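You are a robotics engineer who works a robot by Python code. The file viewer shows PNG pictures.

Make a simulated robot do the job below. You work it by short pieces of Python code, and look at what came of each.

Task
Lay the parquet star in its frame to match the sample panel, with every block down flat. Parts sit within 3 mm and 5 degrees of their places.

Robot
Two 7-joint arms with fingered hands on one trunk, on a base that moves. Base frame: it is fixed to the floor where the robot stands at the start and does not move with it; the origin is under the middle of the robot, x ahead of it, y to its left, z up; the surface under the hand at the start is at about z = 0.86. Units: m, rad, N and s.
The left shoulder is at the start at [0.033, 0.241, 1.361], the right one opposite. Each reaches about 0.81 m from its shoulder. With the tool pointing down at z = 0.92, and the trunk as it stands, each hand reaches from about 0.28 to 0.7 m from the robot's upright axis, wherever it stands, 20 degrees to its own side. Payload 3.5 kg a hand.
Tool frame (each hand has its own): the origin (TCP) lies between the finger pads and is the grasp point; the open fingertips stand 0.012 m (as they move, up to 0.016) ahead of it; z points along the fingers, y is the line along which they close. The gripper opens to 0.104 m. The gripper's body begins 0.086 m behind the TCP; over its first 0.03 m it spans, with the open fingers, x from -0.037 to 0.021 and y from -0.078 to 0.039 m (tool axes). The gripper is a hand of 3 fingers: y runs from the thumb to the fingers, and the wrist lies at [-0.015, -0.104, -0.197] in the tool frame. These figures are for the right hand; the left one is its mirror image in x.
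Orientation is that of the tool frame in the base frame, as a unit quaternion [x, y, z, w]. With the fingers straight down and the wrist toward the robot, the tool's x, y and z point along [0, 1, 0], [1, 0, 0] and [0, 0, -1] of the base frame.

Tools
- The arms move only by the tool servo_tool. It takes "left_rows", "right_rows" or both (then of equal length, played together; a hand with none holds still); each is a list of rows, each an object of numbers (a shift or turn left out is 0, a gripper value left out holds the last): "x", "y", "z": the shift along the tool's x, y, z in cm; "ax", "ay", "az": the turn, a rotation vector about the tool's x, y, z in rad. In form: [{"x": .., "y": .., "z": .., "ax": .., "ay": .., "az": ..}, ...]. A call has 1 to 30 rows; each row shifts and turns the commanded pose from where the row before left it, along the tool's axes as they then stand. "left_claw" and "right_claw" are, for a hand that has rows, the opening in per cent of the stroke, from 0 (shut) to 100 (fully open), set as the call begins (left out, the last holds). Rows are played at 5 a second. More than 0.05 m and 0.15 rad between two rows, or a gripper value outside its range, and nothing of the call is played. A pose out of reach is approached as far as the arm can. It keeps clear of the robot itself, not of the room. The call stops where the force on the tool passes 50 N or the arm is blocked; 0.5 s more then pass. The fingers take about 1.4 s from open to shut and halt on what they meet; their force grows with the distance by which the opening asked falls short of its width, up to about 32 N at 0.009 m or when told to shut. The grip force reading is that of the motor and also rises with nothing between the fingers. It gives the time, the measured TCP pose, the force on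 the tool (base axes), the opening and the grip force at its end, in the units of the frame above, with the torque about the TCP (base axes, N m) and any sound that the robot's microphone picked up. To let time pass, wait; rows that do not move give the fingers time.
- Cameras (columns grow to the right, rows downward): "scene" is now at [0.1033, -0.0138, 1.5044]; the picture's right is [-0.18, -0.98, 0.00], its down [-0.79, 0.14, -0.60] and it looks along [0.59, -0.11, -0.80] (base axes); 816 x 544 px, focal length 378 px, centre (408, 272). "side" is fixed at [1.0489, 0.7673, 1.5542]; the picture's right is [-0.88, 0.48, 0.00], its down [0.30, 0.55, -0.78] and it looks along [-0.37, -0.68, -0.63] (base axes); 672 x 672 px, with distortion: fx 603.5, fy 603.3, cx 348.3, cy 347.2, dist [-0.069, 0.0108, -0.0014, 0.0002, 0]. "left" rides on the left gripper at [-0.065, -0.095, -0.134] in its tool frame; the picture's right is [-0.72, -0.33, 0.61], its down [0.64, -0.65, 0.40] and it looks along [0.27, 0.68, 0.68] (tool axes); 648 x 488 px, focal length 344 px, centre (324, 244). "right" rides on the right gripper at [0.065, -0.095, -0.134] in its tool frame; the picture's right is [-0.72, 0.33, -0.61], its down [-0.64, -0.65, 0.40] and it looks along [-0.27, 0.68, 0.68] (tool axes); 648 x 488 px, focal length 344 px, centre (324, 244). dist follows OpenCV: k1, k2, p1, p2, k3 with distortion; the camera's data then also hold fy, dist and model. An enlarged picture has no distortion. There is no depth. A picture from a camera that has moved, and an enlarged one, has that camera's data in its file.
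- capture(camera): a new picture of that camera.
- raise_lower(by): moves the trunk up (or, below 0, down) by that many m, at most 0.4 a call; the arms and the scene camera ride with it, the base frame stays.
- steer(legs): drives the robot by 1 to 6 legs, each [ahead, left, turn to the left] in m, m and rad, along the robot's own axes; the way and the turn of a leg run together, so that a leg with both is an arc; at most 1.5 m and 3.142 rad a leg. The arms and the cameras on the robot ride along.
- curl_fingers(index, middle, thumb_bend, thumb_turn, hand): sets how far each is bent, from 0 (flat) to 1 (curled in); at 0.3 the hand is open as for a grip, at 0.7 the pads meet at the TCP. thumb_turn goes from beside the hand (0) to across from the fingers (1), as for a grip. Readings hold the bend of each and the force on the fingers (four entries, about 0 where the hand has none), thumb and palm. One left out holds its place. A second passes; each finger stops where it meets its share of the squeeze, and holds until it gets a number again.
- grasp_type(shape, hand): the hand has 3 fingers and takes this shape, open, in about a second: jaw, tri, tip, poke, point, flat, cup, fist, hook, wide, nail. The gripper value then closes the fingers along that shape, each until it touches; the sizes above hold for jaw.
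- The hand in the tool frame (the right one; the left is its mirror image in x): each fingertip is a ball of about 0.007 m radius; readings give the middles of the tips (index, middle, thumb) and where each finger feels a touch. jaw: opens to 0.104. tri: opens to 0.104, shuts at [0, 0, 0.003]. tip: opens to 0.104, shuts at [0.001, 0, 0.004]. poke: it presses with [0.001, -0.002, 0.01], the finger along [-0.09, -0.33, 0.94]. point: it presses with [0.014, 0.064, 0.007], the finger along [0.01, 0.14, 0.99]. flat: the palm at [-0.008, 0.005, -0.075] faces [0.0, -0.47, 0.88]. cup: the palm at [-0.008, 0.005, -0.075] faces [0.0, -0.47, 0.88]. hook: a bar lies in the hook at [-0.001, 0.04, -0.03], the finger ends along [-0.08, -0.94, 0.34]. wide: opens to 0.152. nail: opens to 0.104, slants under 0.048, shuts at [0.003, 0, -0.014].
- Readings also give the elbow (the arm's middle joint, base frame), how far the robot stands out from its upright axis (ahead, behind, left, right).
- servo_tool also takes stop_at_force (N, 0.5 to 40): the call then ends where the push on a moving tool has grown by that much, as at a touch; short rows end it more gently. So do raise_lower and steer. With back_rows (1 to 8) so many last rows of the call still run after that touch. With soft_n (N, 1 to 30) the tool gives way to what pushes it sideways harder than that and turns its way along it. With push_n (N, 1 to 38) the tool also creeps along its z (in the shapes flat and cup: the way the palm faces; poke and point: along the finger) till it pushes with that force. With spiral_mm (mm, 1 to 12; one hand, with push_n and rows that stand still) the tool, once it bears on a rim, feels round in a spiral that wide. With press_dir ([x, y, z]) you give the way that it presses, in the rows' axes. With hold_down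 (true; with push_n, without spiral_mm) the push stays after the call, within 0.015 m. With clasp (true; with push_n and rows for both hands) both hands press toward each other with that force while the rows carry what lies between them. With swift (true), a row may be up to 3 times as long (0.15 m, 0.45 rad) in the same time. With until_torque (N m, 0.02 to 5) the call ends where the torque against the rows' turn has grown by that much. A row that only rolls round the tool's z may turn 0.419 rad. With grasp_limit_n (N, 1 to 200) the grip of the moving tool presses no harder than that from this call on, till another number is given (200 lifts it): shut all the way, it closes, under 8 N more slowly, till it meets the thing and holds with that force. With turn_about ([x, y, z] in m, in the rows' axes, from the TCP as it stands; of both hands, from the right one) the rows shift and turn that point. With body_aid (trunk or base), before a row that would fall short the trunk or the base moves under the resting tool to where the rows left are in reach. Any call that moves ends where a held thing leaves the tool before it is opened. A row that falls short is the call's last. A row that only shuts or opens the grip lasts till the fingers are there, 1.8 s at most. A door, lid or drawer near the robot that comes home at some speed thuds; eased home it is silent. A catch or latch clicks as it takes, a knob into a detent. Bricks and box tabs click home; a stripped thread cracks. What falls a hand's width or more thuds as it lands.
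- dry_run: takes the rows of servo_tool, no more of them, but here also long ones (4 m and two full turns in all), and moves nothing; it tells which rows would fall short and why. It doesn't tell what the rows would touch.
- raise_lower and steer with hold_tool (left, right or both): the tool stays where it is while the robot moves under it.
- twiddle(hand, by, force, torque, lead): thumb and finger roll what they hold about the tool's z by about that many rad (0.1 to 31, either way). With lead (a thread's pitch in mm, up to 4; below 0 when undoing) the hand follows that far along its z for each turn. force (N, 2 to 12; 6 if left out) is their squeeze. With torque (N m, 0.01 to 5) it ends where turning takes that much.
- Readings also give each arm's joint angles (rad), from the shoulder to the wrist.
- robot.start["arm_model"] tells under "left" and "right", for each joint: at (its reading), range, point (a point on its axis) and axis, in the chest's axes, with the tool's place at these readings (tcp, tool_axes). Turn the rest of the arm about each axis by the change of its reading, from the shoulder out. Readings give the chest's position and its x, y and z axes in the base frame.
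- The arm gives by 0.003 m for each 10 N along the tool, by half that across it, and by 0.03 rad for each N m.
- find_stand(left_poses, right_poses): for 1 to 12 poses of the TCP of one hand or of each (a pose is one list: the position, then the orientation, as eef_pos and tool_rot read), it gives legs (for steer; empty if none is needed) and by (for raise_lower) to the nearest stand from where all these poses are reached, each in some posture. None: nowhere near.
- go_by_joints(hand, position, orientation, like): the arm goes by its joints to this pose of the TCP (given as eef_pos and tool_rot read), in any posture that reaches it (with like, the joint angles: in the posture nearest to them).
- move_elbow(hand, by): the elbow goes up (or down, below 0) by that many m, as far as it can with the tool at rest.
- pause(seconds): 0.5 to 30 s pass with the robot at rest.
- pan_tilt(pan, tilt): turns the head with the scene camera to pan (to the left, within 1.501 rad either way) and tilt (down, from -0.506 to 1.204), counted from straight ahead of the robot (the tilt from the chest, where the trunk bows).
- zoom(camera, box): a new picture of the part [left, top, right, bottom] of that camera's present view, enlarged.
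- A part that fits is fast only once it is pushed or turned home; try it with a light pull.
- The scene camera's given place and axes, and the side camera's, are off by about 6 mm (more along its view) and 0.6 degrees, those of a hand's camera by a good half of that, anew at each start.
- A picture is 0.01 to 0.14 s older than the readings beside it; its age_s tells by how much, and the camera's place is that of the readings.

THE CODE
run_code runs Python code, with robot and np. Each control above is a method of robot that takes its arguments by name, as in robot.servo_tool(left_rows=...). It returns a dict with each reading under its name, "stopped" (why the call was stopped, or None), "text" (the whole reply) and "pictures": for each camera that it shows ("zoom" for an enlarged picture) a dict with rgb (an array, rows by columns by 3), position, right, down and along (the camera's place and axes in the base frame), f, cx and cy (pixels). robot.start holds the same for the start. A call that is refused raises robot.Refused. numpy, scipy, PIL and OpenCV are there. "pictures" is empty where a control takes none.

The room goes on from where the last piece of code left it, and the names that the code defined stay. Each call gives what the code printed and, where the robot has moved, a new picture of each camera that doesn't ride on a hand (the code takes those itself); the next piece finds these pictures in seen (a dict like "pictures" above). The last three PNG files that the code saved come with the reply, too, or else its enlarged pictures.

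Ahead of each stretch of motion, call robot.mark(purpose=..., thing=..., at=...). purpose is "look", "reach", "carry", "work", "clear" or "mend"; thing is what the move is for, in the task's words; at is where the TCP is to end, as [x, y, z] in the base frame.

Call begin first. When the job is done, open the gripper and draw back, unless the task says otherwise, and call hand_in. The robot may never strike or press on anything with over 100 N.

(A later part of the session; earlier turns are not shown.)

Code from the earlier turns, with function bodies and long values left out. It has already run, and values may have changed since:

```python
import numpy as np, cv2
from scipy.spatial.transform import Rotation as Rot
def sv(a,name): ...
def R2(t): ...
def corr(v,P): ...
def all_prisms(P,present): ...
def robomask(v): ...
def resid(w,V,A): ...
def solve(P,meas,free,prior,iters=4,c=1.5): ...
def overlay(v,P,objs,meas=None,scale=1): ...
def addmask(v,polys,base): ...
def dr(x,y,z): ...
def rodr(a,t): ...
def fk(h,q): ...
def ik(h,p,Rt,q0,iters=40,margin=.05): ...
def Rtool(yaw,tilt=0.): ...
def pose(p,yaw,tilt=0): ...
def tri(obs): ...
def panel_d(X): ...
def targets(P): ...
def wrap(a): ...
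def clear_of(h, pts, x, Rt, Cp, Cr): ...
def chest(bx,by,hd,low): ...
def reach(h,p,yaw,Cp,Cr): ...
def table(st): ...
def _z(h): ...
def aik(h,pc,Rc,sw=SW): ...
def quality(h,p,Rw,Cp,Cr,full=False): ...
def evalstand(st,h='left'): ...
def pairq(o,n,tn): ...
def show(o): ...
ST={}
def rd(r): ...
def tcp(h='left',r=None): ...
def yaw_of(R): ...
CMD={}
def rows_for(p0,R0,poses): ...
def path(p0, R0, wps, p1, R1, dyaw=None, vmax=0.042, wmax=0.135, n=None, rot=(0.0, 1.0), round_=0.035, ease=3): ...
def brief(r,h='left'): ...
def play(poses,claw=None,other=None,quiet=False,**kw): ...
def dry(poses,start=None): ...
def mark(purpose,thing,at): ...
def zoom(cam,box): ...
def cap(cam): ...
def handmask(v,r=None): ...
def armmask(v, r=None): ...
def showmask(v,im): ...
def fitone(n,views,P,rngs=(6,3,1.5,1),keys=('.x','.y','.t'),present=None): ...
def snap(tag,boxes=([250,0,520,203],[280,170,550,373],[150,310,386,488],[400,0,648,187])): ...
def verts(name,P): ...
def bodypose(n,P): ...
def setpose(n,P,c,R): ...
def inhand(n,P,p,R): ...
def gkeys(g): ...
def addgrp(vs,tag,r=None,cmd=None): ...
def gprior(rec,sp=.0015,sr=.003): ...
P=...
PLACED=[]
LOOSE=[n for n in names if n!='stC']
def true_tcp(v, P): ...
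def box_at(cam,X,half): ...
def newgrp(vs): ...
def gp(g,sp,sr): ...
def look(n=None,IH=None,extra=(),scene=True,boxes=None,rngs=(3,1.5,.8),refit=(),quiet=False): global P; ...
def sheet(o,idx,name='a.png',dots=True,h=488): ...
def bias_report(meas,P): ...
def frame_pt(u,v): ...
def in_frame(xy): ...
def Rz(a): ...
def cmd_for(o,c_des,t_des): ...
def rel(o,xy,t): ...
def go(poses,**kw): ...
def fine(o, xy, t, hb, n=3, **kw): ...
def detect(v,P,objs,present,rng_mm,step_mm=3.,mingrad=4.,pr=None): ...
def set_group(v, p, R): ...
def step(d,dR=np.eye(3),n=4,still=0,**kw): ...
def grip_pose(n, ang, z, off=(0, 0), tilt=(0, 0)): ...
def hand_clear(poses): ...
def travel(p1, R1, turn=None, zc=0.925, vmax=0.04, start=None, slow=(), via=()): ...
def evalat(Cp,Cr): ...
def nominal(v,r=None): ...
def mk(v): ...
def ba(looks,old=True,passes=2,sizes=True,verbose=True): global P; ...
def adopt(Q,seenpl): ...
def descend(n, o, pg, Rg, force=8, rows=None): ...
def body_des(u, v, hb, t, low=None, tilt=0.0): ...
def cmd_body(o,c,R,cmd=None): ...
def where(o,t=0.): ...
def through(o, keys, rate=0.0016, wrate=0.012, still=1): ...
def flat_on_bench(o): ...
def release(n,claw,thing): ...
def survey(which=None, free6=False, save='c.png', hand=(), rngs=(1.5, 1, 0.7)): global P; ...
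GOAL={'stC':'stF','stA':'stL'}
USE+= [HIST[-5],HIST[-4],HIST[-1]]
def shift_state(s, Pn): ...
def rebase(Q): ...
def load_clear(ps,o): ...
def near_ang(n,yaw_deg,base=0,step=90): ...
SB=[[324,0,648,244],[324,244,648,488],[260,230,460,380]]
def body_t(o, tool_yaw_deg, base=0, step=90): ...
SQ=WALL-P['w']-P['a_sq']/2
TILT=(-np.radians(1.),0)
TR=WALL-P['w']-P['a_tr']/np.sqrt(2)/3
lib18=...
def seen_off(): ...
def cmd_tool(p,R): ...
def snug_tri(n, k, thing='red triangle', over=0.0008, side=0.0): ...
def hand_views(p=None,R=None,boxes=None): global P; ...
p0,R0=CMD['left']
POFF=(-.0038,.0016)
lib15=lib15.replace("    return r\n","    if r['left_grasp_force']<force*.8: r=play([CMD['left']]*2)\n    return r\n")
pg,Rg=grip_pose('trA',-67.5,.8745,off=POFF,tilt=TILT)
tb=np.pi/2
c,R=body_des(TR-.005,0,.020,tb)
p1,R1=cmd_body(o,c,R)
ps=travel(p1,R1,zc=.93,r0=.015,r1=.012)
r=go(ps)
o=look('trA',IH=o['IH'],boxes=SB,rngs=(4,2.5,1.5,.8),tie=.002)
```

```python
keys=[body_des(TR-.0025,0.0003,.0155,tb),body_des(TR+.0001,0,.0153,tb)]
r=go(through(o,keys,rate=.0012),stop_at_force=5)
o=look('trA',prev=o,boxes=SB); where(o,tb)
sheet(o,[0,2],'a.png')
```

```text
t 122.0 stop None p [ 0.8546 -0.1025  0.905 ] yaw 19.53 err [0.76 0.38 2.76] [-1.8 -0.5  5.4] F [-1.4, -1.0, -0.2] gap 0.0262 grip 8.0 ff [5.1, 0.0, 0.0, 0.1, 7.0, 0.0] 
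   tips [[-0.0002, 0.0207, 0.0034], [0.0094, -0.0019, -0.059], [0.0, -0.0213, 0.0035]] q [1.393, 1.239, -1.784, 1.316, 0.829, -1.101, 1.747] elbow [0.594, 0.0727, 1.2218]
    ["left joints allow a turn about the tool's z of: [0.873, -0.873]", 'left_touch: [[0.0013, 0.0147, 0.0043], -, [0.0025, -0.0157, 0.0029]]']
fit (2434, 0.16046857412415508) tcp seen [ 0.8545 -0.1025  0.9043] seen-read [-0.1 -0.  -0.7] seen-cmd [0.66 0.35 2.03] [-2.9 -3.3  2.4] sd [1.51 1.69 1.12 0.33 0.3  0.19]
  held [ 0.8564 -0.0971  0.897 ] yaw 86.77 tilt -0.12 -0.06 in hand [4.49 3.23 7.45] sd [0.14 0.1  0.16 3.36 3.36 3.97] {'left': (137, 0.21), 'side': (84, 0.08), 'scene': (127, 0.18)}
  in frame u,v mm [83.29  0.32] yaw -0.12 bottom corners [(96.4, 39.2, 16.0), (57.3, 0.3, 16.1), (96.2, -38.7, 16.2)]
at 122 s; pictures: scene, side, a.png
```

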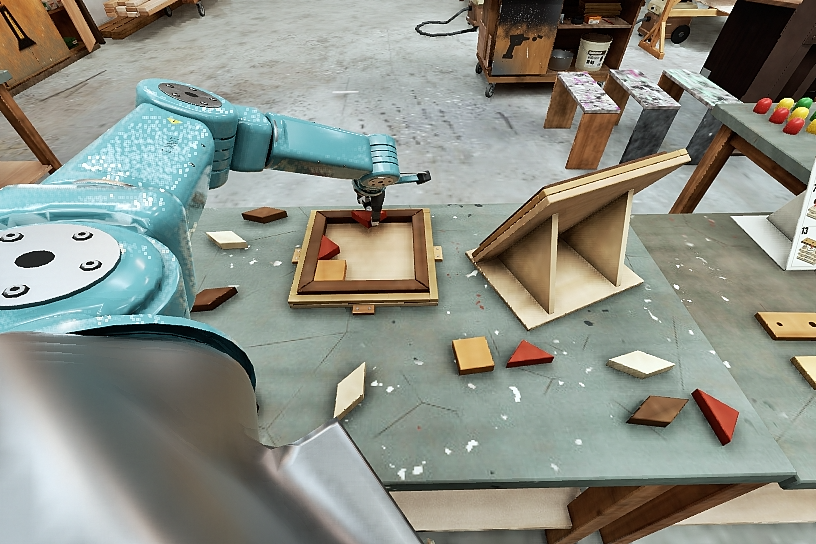

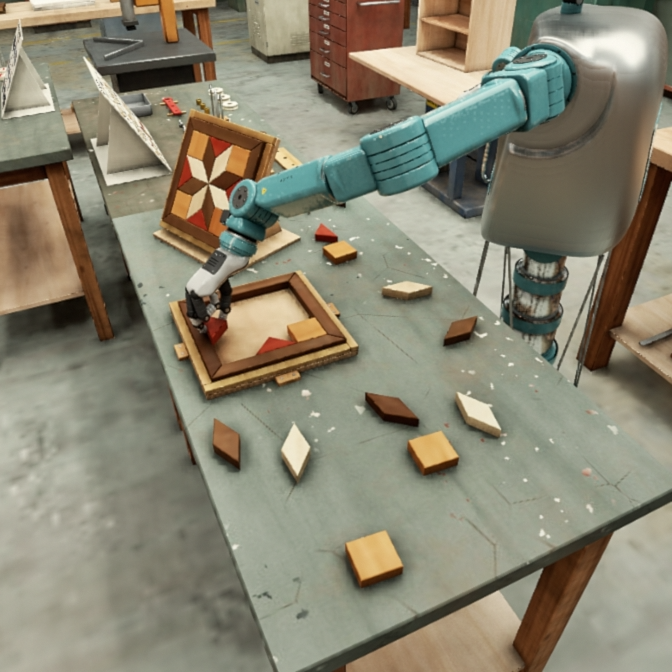

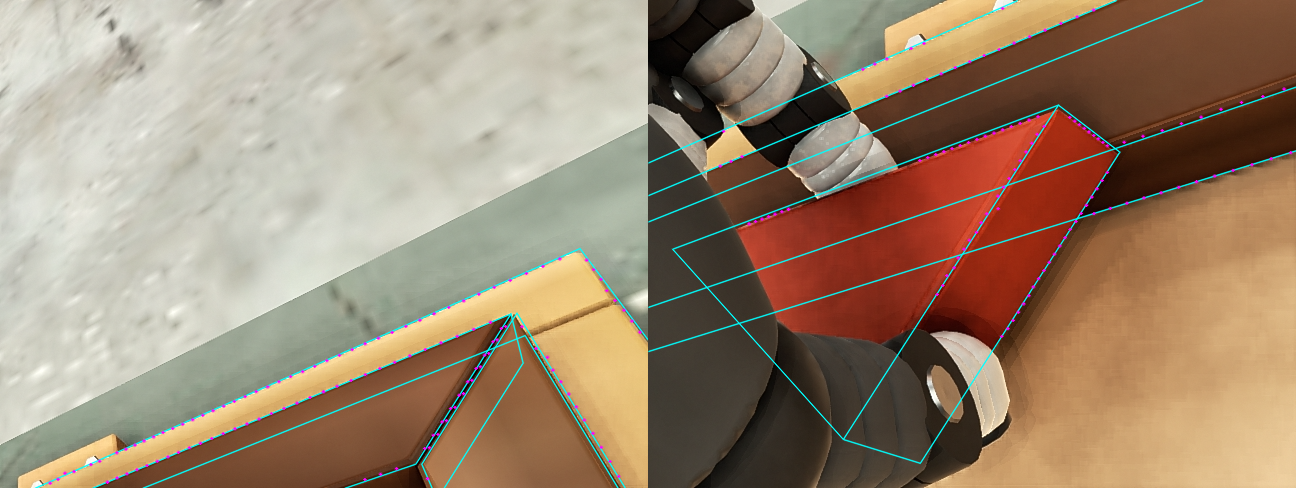

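```python
mark('clear','red triangle',CMD['left'][0])
r=step([-.0002,0,-.0009],n=2,still=2,grasp_limit_n=1.5)
o=look('trA',prev=o,boxes=SB,tie=.001); where(o,tb)
sheet(o,[2,3],'a.png')
```

```text
t 123.3 stop None p [ 0.8556 -0.1036  0.9026] yaw 19.53 err [ 1.96 -0.72  1.26] [-0.2 -1.7  5.4] F [-0.7, -0.6, -0.1] gap 0.0264 grip 1.9 ff [1.6, 0.0, 0.0, 0.0, 1.2, 0.0] 
   tips [[-0.0002, 0.0208, 0.0041], [0.0092, -0.0041, -0.0521], [-0.0001, -0.022, 0.0028]] q [1.389, 1.237, -1.784, 1.316, 0.827, -1.101, 1.751] elbow [0.5972, 0.0745, 1.2227]
    ["left joints allow a turn about the tool's z of: [0.873, -0.873]", 'left_touch: [[0.0004, 0.0183, 0.0057], -, [0.0025, -0.0147, 0.0039]]']
fit (2438, 0.14816893640341391) tcp seen [ 0.8549 -0.1032  0.9033] seen-read [-0.7  0.4  0.7] seen-cmd [ 1.31 -0.32  1.97] [ 0.1 -3.3  4. ] sd [1.57 1.65 1.19 0.31 0.31 0.33]
  held [ 0.8561 -0.0959  0.8957] yaw 86.99 tilt -0.11 0.09 in hand [6.42 3.17 7.8 ] sd [0.13 0.13 0.14 4.72 4.89 5.95] {'left': (132, 0.18), 'side': (93, 0.13), 'scene': (128, 0.11)}
  in frame u,v mm [82.97  1.45] yaw 0.11 bottom corners [(95.9, 40.4, 14.7), (57.0, 1.4, 14.9), (96.0, -37.5, 14.9)]
at 123 s; pictures: scene, side, a.png
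```

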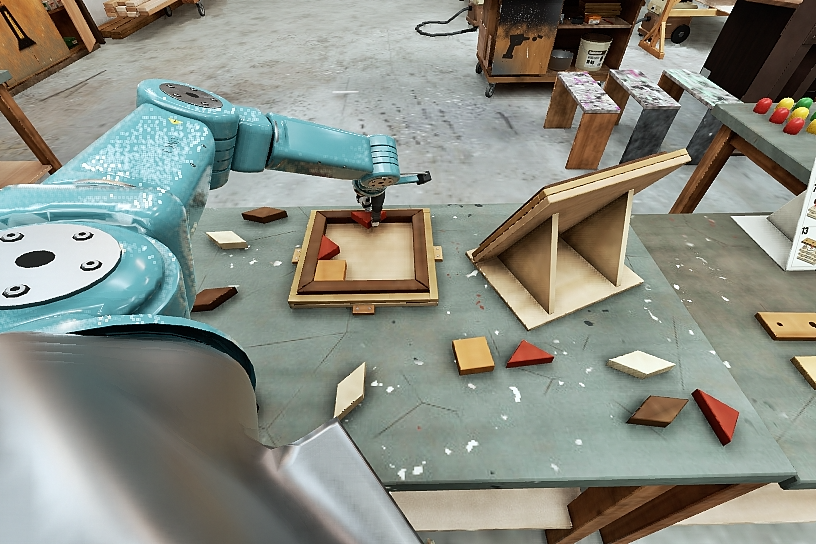

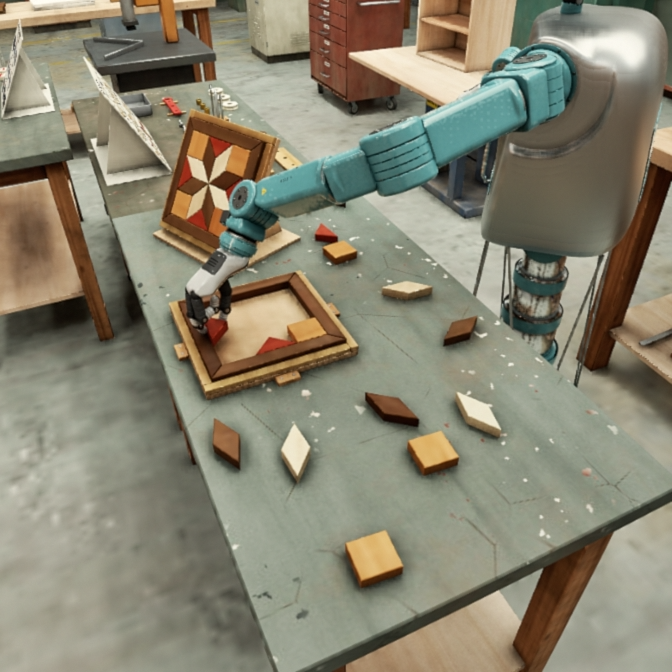

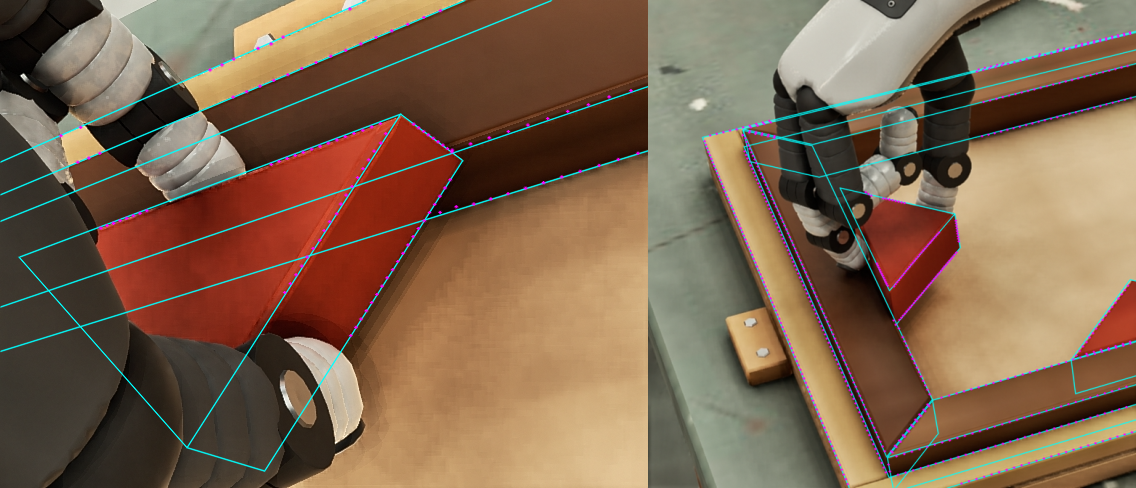

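```python
d=R2(P['fr.t'])@np.array([0.0002,-.0015])
r=step(np.r_[d,.0003],n=3,quiet=True)
release('trA',36,'red triangle')
ST['moved']='trA'; P['trA.x'],P['trA.y']=frame_pt(TR,0)
hv=hand_views()
s=survey(['trA'],hand=hv,rngs=(3,1.5,1,.7),save=None); sheet(s,[0,5],'a.png')
```

```text
released: gap 0.0384 ff [0.0, 0.0, 0.0, 0.1, 0.1, 0.0] []
survey (4895, 0.14378848128163416)
   trA trF off [-0.38  6.31] yaw -0.05 sd [0.1  0.14]
at 126 s; pictures: scene, side, a.png
```

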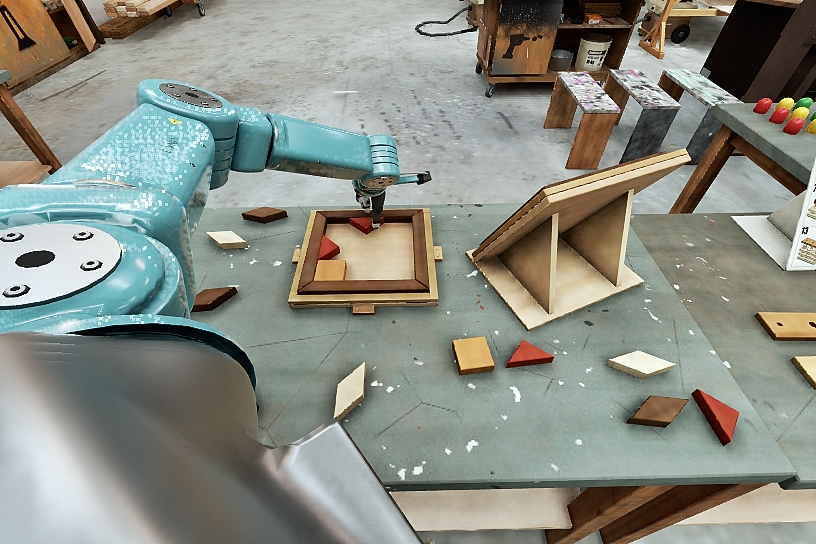

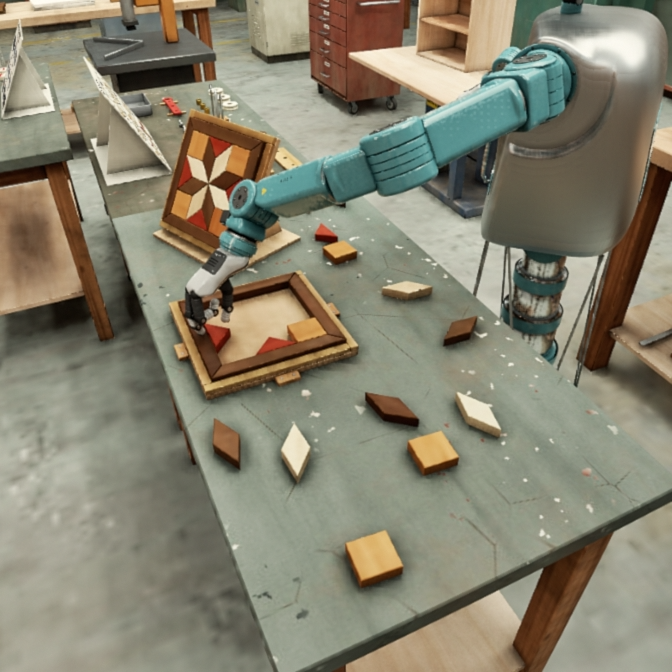

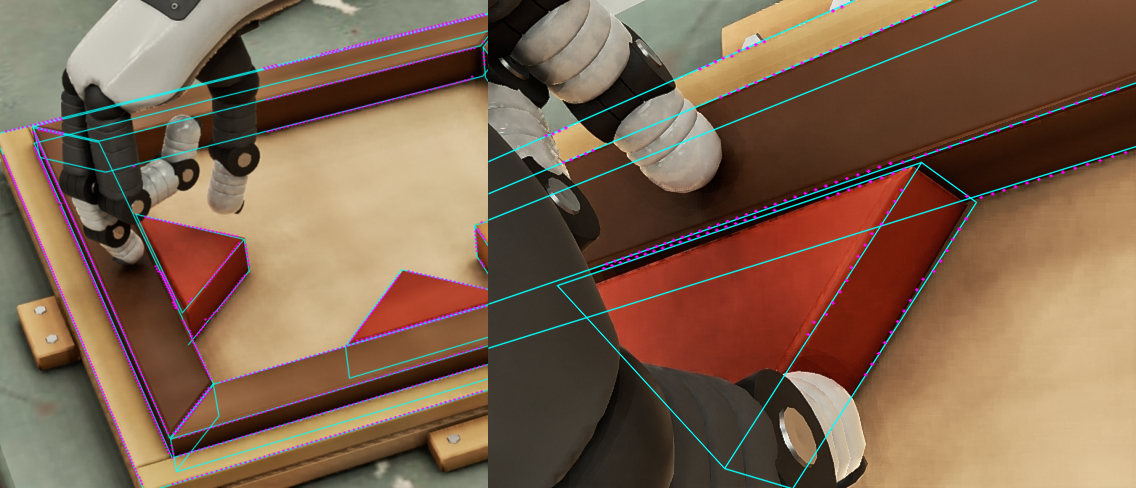

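```python
def refind(n,views,span=.008,dth=6,present=None):
    # search around the last known pose for the best-fitting one
    global P
    pres=['fr']+PLACED+LOOSE; best=None
    for dx,dy in[(0,0)]+[(span*.4*np.cos(a),span*.4*np.sin(a)) for a in np.arange(6)*np.pi/3]:
        Q={**P,n+'.x':P[n+'.x']+dx,n+'.y':P[n+'.y']+dy}
        for rng in(3,1.5,.8):
            m=[x for v in views for x in detect(v,Q,[n],pres,rng,step_mm=2)]
            if m: Q,sd,st=solve(Q,m,[n+k for k in('.x','.y','.t')],{},iters=3,c=max(1.5,rng*1.5))
        sc=sum((np.abs(resid(corr(v,Q),verts(n,Q),A))<1.2).sum() for v,_,A in m)
        if best is None or sc>best[0]: best=(sc,Q)
    P=best[1]; print('refound',n,best[0],np.round(in_frame([P[n+'.x'],P[n+'.y']])*1000,2),round(float(np.degrees(P[n+'.t']-P['fr.t'])),2))
refind('trA',s['views'])
sheet(s,[0,5],'a.png',dots=False)
lib19 = r'''
def push(tip,a,b,yaw,thing,claw=None,depth=.004,purpose='mend',force=4,tilt=(0,0)):
    # bring the fingertip (tool coordinates) down at a and move it to b (frame coordinates)
    R=Rtool(yaw)@Rot.from_rotvec([tilt[0],tilt[1],0]).as_matrix(); zt=P['z0']+P['hf']+P['h']
    at=lambda q,z: cmd_tool(np.r_[frame_pt(*q),z]-R@np.array(tip),R)
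    pa,Ra=at(a,zt+.013); pb,_=at(a,zt-depth); pc,_=at(b,zt-depth); mark(purpose,thing,pc)
    ps=path(*CMD['left'],[],pa,Ra,n=4,ease=2,vmax=.03)
    r=go(ps,claw=claw,quiet=True)
    if r is None: return None
    e=tcp()[0]-(pa+seen_off()[0]); e[2]=0; print('over start, off by',np.round(e*1000,1)); pb=pb-e*.7; pc=pc-e*.5
    ps=path(pa,Ra,[],pb,Ra,n=4,ease=2); L=np.linalg.norm(pc-pb); k=int(np.ceil(L/.002))
    r=go(ps+[(pb+(pc-pb)*(1-(1-i/(k+1))**1.4),Ra) for i in range(1,k+2)]+[(pc,Ra)],stop_at_force=force)
    if r['stopped']: CMD['left']=(tcp()[0]-seen_off()[0],CMD['left'][1])
    print('tip now at',np.round(in_frame(tcp()[0]+tcp()[1]@np.array(tip))*1000,1))
    return r
'''
open('lib19.py','w').write(lib19); exec(lib19)
lib18=lib18.replace("pp,RR=ST.get('seen') or tcp(); return pp-CMD['left'][0], RR@CMD['left'][1].T","return ST['off']").replace("ST['seen']=true_tcp(hv[0],P); return hv","pp,RR=true_tcp(hv[0],P); ST['off']=(pp-CMD['left'][0],RR@CMD['left'][1].T); return hv")
open('lib18.py','w').write(lib18); exec(lib18)
pp,RR=true_tcp(hv[0],P); ST['off']=(pp-CMD['left'][0],RR@CMD['left'][1].T); print(ST['off'][0])
```

```text
refound trA 223 [81.32  6.09] 91.82
[-0.00057605  0.0018121   0.00336274]
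at 126 s; pictures: a.png
```

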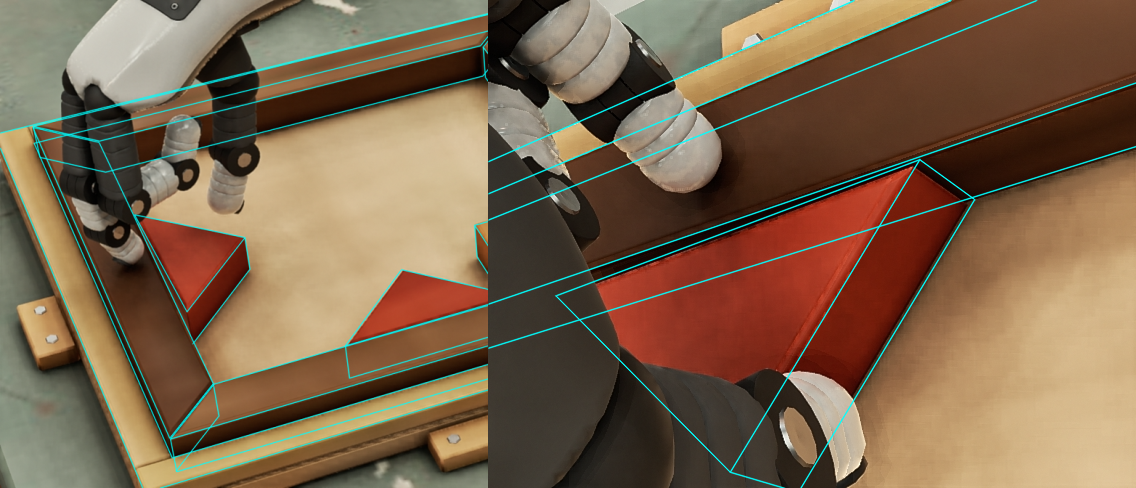

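```python
def off_from_reading():
    p,R=tcp(); ST['off']=(p-CMD['left'][0],R@CMD['left'][1].T)
mark('mend','red triangle',CMD['left'][0]+[0,0,.005])
r=step([0,0,.005],n=2,quiet=True)
r=rd(robot.grasp_type(shape='jaw',hand='left')); brief(r); off_from_reading()
tipT=np.array([0.,-.0592,.002])
r=push(tipT,(.0590,.0275),(.0657,.0178),yaw_of(tcp()[1]),'red triangle')
P['trA.x'],P['trA.y']=frame_pt(TR,0); P['trA.t']=P['fr.t']+np.pi/2
s=survey(['trA'],rngs=(3,1.5,1,.7),save=None); sheet(s,[0,2],'a.png')
```

```text
t 127.3 stop None p [ 0.8544 -0.1026  0.9095] yaw 19.47 err [0.64 1.79 2.46] [-2.9 -2.2  4.2] F [0.2, -0.5, 0.2] gap 0.0923 grip 0.1 ff [0.1, 0.1, 0.0, 0.0, 0.0, 0.0] 
   tips [[-0.0061, 0.0567, 0.0027], [0.0105, 0.0523, 0.0043], [0.0001, -0.0585, 0.0016]] q [1.4, 1.25, -1.775, 1.333, 0.826, -1.119, 1.744] elbow [0.5941, 0.0747, 1.224]
over start, off by [1.9 2.2 0. ]
t 131.3 stop None p [ 0.8951 -0.0596  0.8872] yaw 19.38 err [1.13 2.23 1.78] [ 1.9 -5.7  2.6] F [-1.1, 0.7, 0.4] gap 0.0946 grip 0.2 ff [0.0, 0.0, 0.0, 0.1, 1.0, 0.1] 
   tips [[-0.0061, 0.0587, 0.0018], [0.0114, 0.0592, 0.0025], [0.0011, -0.0608, 0.001]] q [1.307, 1.22, -1.742, 1.052, 0.967, -0.911, 1.536] elbow [0.5921, 0.0699, 1.21]
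    ["left joints allow a turn about the tool's z of: [0.524, -0.698]", 'left_touch: [-, -, [-0.0062, -0.0558, -0.0045]]']
tip now at [65.2 17.2]
survey (4123, 0.14302235072471745)
   trA trF off [ 0.58 -1.75] yaw -0.01 sd [0.13 0.18]
at 132 s; pictures: scene, side, a.png
```

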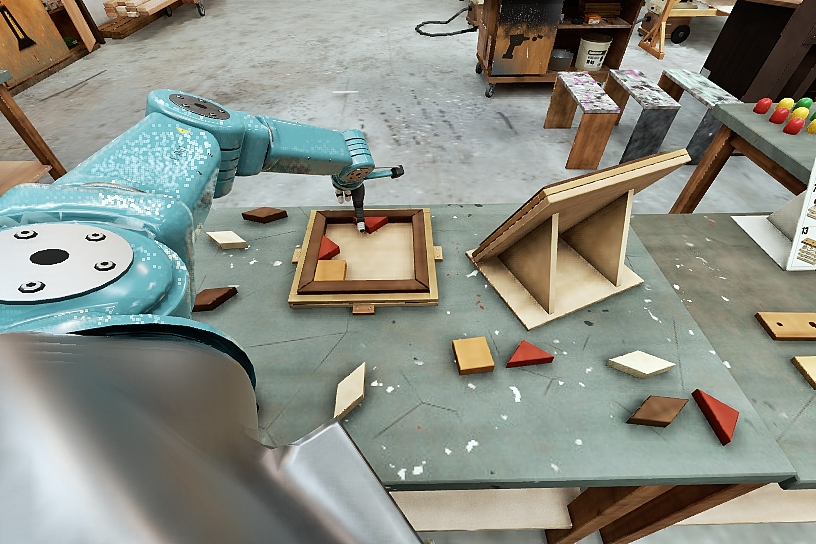

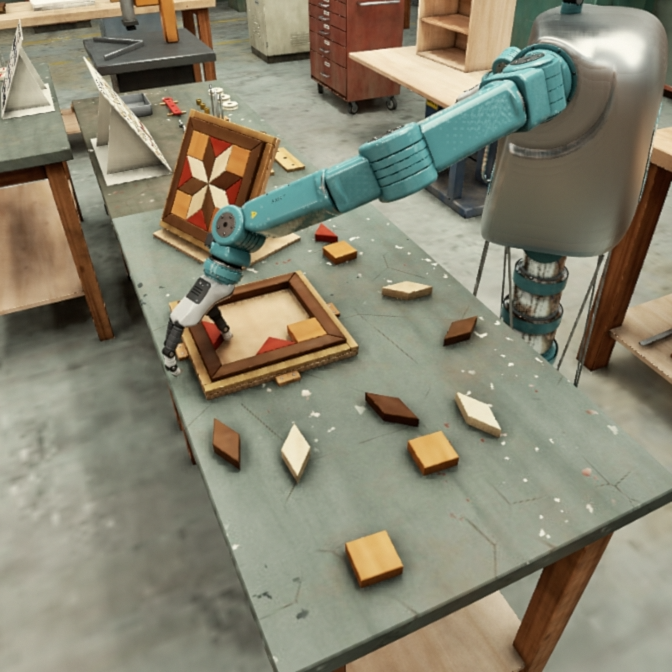

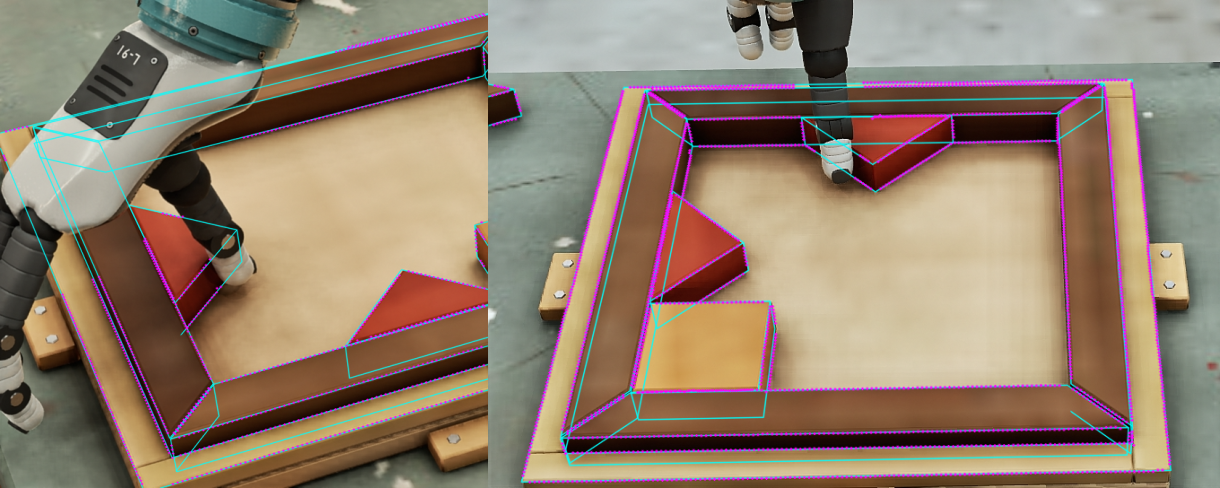

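```python
ST['moved']=None
def lift_off(dx,dy,thing,h=.028):
    p0,R0=CMD['left']; d=np.array([dx,dy,0]); mark('clear',thing,p0+d+[0,0,h])
    return go([(p0+d*.7+[0,0,.001],R0),(p0+d+[0,0,.009],R0),(p0+d+[0,0,h*.75],R0),(p0+d+[0,0,h],R0)],quiet=True)
r=lift_off(-.002,.003,'red triangle')
pg,Rg=grip_pose('sqD',near_ang('sqD',4),.8749,tilt=TILT); print(pg,np.degrees(yaw_of(Rg)))
ps=travel(pg+[0,0,.02],Rg,via=[(.66,-.16,.93)]); print(len(ps),hand_clear(ps))
mark('reach','square block',pg)
r=go(ps,claw=67)
if r:
    o=look(None,boxes=SB+[[140,320,364,488]]); USE.append(o)
    s=survey()
    sheet(o,[0,2],'a.png')
```

```text
[ 0.51438882 -0.26629026  0.87841692] 3.8830895597093438
16 0.07524499380884461
t 136.7 stop None p [ 0.5152 -0.2649  0.8992] yaw 4.14 err [0.81 1.39 0.78] [-6.3  0.3  4.3] F [0.6, 0.5, -0.2] gap 0.0707 grip 0.1 ff [0.1, 0.1, 0.0, 0.1, 0.0, 0.0] 
   tips [[-0.0063, 0.0409, 0.004], [0.0105, 0.0416, 0.0042], [0.0001, -0.043, 0.0031]] q [1.307, 0.785, -1.775, 2.119, 0.688, -1.845, 2.449] elbow [0.583, -0.0542, 1.1752]
    ["left joints allow a turn about the tool's z of: [1.92, -0.698]"]
fit (1010, 0.12867334800775368) tcp seen [ 0.5157 -0.2663  0.8992] seen-read [ 0.5 -1.4  0. ] seen-cmd [ 1.27 -0.    0.8 ] [-5.7  0.7  5.6] sd [1.56 1.61 1.01 0.33 0.3  0.24]
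survey (3110, 0.1304391968955388)
   stC stF off [0.38 0.38] yaw 0.04 sd [0.06 0.28]
   stA stL off [0.35 0.59] yaw 0.05 sd [0.18 0.06]
   stD stR off [ 0.06 -0.12] yaw 0.19 sd [0.33 0.07]
   stB stN off [-0.45  0.76] yaw 0.06 sd [0.05 0.18]
   sqC sqNL off [-0.82 -0.08] yaw 0.07 sd [0.09 0.11]
   trB trL off [-0.65  0.81] yaw 0.31 sd [0.15 0.1 ]
   trA trF off [ 0.77 -3.67] yaw 0.20 sd [0.13 0.19]
at 137 s; pictures: scene, side, c.png, a.png
```

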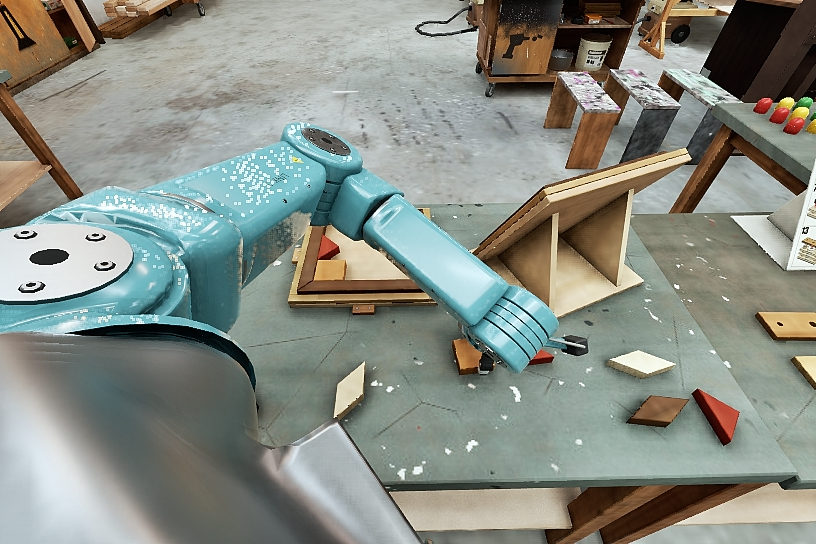

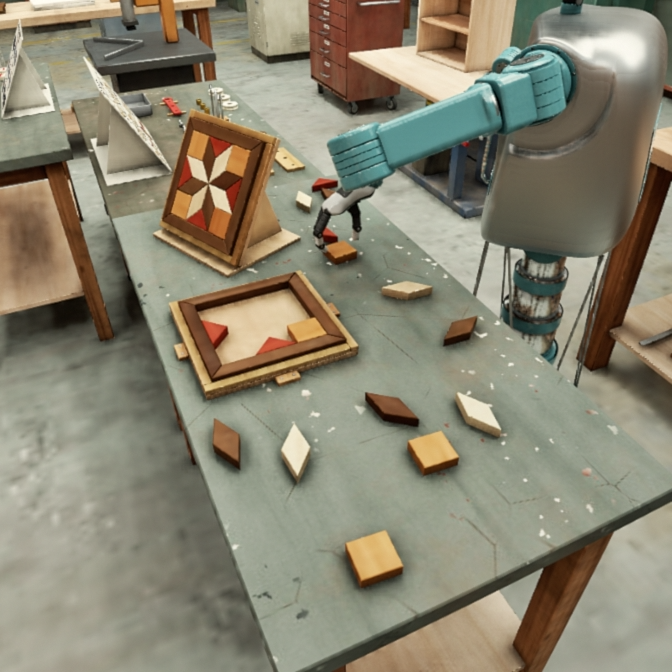

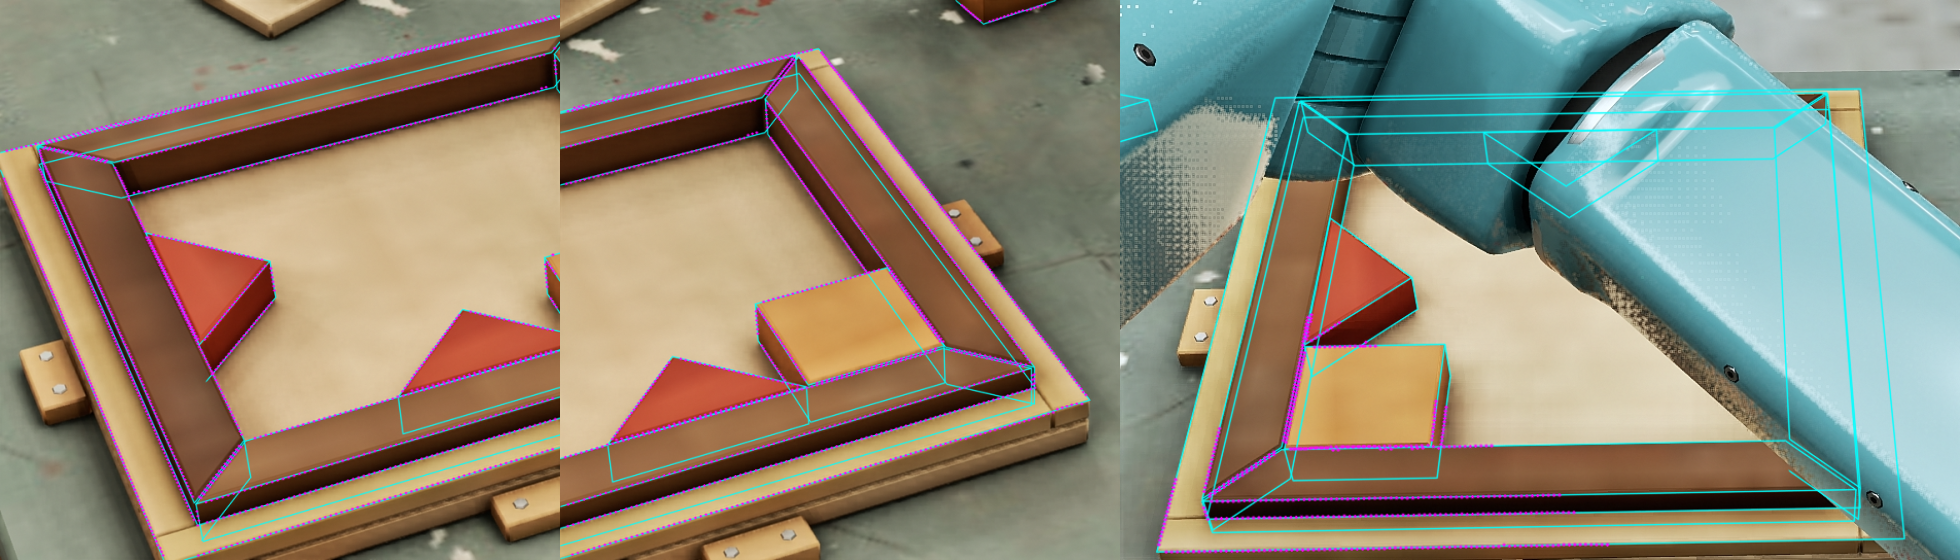

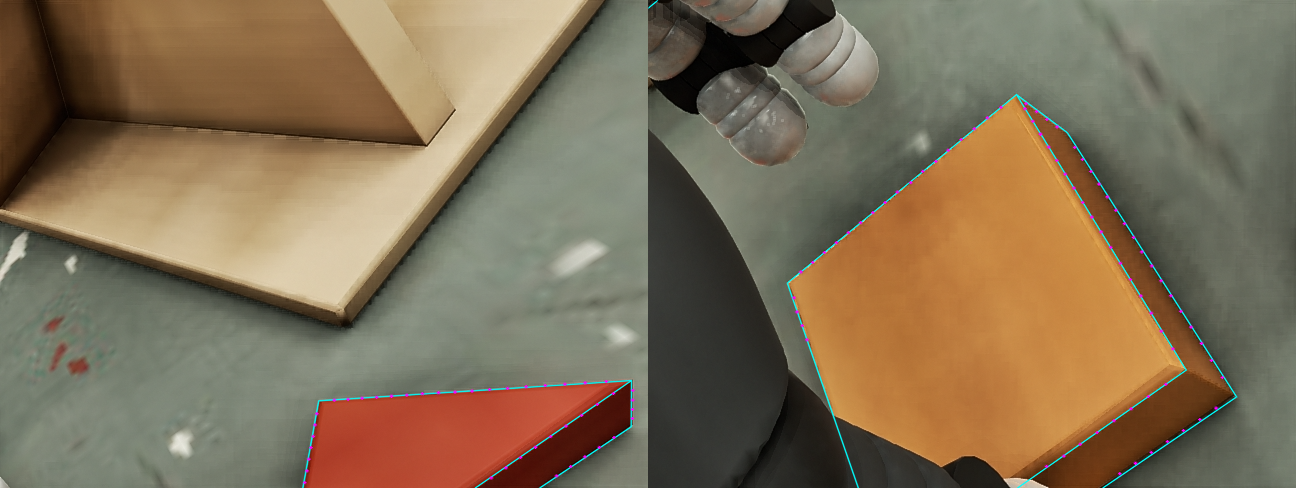

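```python
a=cap('side')['rgb']; b=cap('left')['rgb']; c=cap('scene')['rgb']
sv(a,'a.png'); sv(b,'b.png'); sv(c,'c.png')
```

```text
at 137 s; pictures: a.png, b.png, c.png
```

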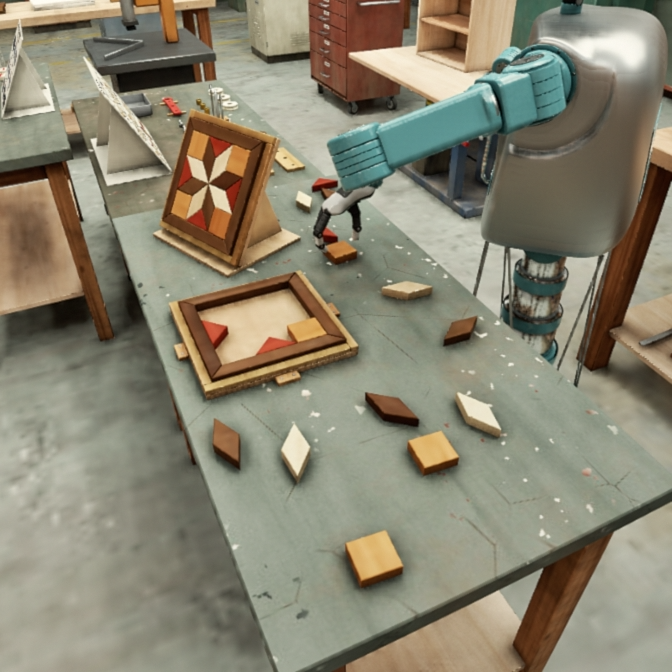

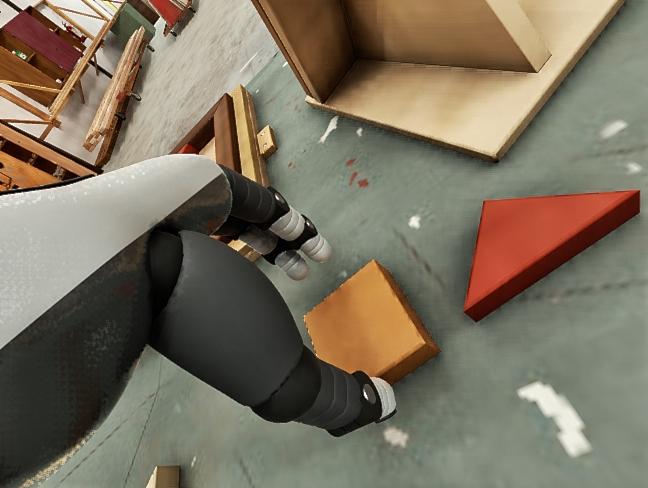

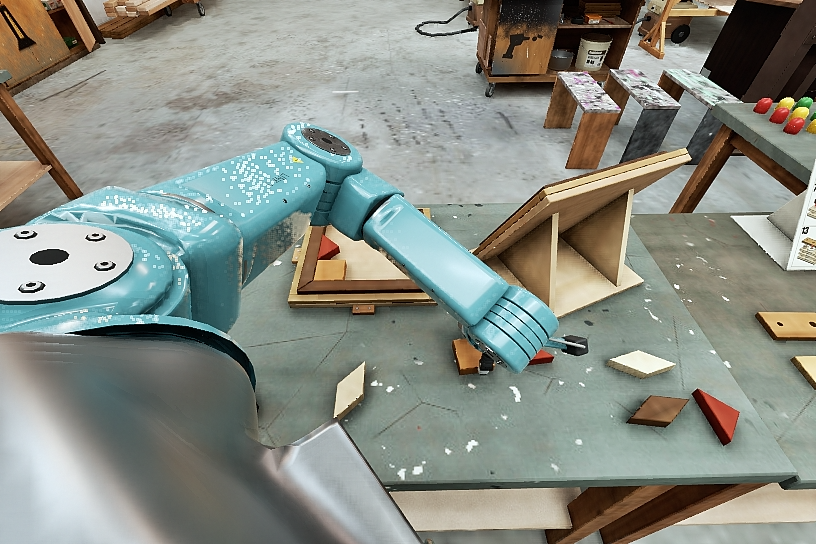

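```python
n='sqD'
mark('reach','square block',pg)
r=descend(n,o,pg,Rg)
LOOSE.remove(n); GOAL[n]='sqNR'
o=look(n,scene=False,boxes=SB); flat_on_bench(o)
sheet(o,[0,1,2,3],'a.png',h=400)
```

```text
correction mm [ -1.   -0.7 -20.8] [ 5.7 -0.7 -5.6]
at grip pose, off by [ 2.2 -1.2  2.9] None [0.0, 0.1, 0.1, 0.0, 0.0, 0.1]
t 139.4 stop None p [ 0.5163 -0.2677  0.8768] yaw 3.65 err [ 2.95 -0.71  2.06] [-3.4  1.3  1.5] F [0.1, -0.9, 1.0] gap 0.0546 grip 0.0 ff [0.7, 0.4, 0.1, 0.0, 1.0, 0.1] 
   tips [[-0.0053, 0.033, 0.0043], [0.011, 0.0334, 0.0041], [-0.0001, -0.0357, 0.0031]] q [1.285, 0.757, -1.817, 2.059, 0.656, -1.796, 2.456] elbow [0.5783, -0.0599, 1.1665]
    ["left joints allow a turn about the tool's z of: [1.92, -0.698]", 'left_touch: [[-0.0057, 0.0257, 0.0044], [0.0117, 0.0261, 0.0042], [-0.0001, -0.0286, 0.003]]']
t 140.0 stop None p [ 0.5163 -0.2678  0.8768] yaw 3.65 err [ 2.95 -0.81  2.06] [-3.4 -1.6  1.5] F [-0.1, 0.2, 0.4] gap 0.0508 grip 8.4 ff [4.6, 2.4, 0.0, 0.1, 7.1, 0.0] 
   tips [[-0.0061, 0.0309, 0.004], [0.0118, 0.032, 0.0039], [-0.0003, -0.0351, 0.0031]] q [1.285, 0.757, -1.817, 2.059, 0.656, -1.796, 2.456] elbow [0.5783, -0.0599, 1.1665]
    ["left joints allow a turn about the tool's z of: [1.92, -0.698]", 'left_touch: [[-0.0058, 0.0259, 0.0039], [0.0112, 0.0258, 0.0034], [-0.0003, -0.0289, 0.0029]]']
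fit (779, 0.11803940032469398) tcp seen [ 0.5157 -0.268   0.8778] seen-read [-0.6 -0.2  1. ] seen-cmd [ 2.32 -1.02  3.07] [-3.7 -1.7  1.5] sd [1.83 1.89 1.62 0.33 0.32 0.39]
  held [ 0.5145 -0.2644  0.8693] yaw -175.76 tilt -0.12 0.22 in hand [ 3.62 -1.12  8.47] sd [0.14 0.16 0.13 3.83 3.51 5.01] {'left': (198, 0.1), 'side': (126, 0.2), 'scene': (1, 0.0)}
at 140 s; pictures: scene, side, a.png
```

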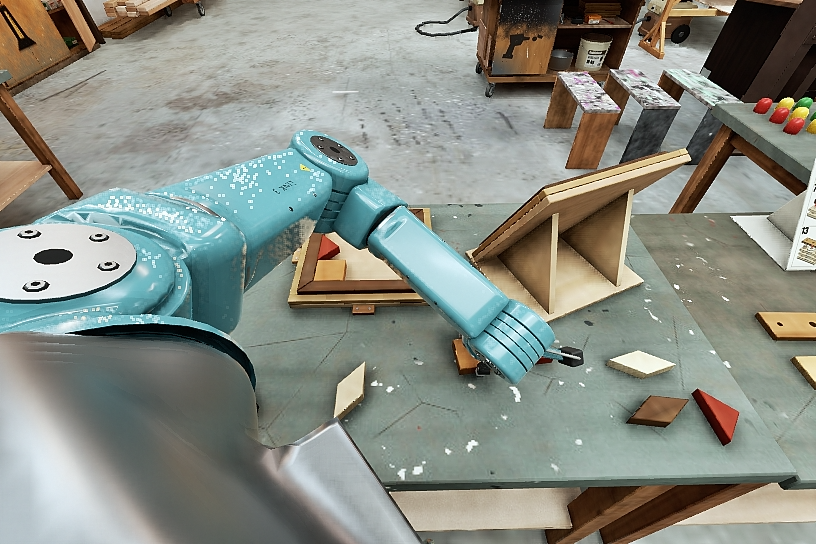

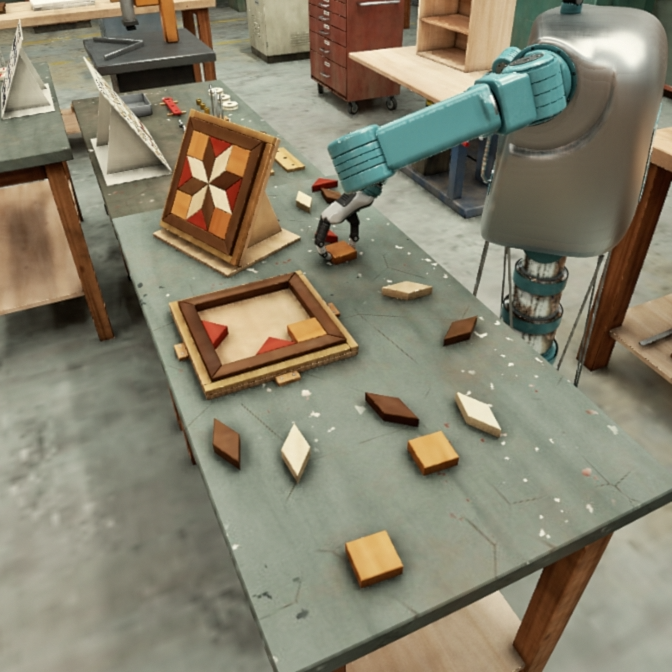

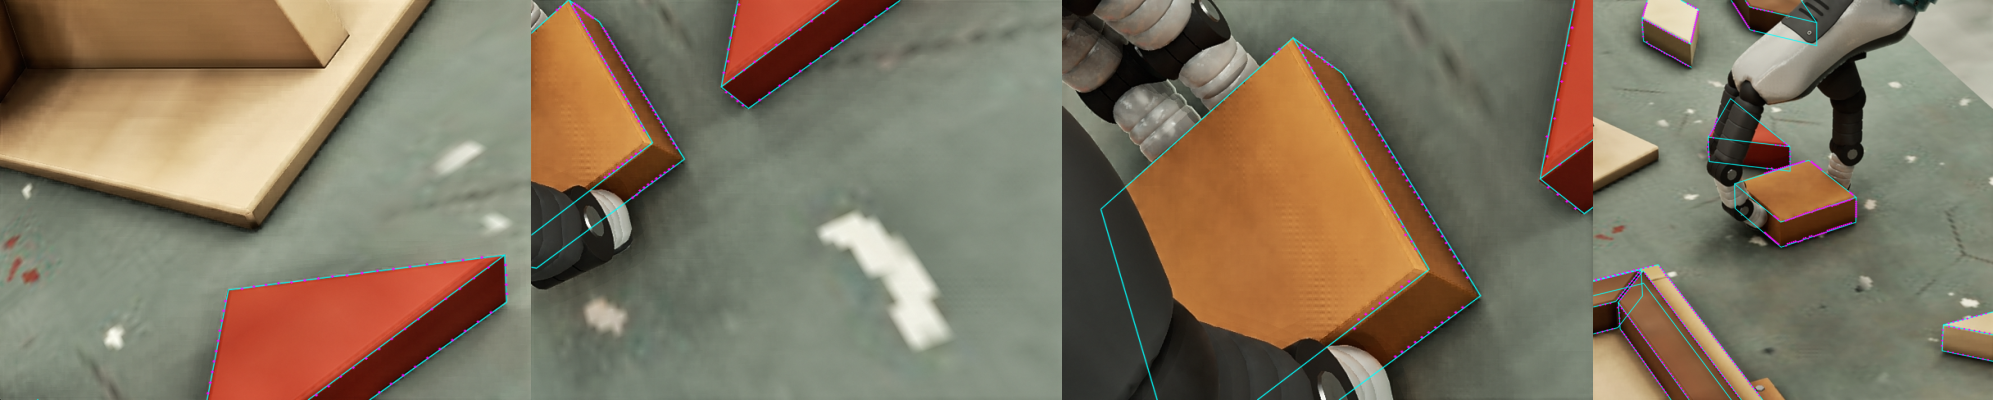

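```python
tb=body_t(o,-3); print(np.degrees(tb))
c,R=body_des(-SQ+.004,-SQ+.004,.0205,tb)
p1,R1=cmd_body(o,c,R); p1=p1+(o['p']-o['cmd'][0])*.7   # the standing error of this pose won't carry over
ps=travel(p1,R1,zc=.92); print(len(ps),hand_clear(ps),p1)
mark('carry','square block',p1+[-.004,-.004,-.006])
r=go(ps)
o=look(n,IH=o['IH'],boxes=SB,rngs=(3,1.5,.8),tie=.001); where(o,tb)
sheet(o,[0,1,2,3],'a.png',h=400)
```

```text
-180.0
11 0.07451324384876876 [ 0.7050226  -0.15738639  0.90937579]
t 142.7 stop None p [ 0.7063 -0.1564  0.9112] yaw -3.41 err [1.28 0.99 1.82] [2.  0.2 6.9] F [-0.5, -0.4, -0.3] gap 0.0501 grip 8.1 ff [5.0, 3.0, 0.0, 0.1, 8.0, 0.0] 
   tips [[-0.0061, 0.0309, 0.004], [0.0109, 0.0312, 0.0046], [-0.0003, -0.0351, 0.0031]] q [1.358, 1.381, -1.777, 1.972, 0.592, -1.236, 1.838] elbow [0.583, 0.1115, 1.2305]
    ["left joints allow a turn about the tool's z of: [0.873, -1.745]", 'left_touch: [[-0.0059, 0.0255, 0.0037], [0.0116, 0.0261, 0.0038], [-0.0003, -0.0299, 0.0035]]']
fit (2057, 0.13996900094958528) tcp seen [ 0.7063 -0.1567  0.9127] seen-read [-0.  -0.3  1.5] seen-cmd [1.26 0.64 3.36] [ 2.2 -0.2  6.2] sd [1.36 1.65 1.36 0.32 0.3  0.24]
  held [ 0.7053 -0.1528  0.9031] yaw 176.86 tilt -0.06 -0.80 in hand [ 3.79 -1.41  9.64] sd [0.11 0.07 0.1  2.92 3.21 4.69] {'left': (194, 0.16), 'side': (126, 0.13), 'scene': (108, 0.14)}
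  in frame u,v mm [-64.53 -63.54] yaw -0.02 bottom corners [(-92.2, -91.3, 21.8), (-36.6, -91.3, 22.6), (-36.6, -35.8, 22.6), (-92.2, -35.8, 21.8)]
at 143 s; pictures: scene, side, a.png
```

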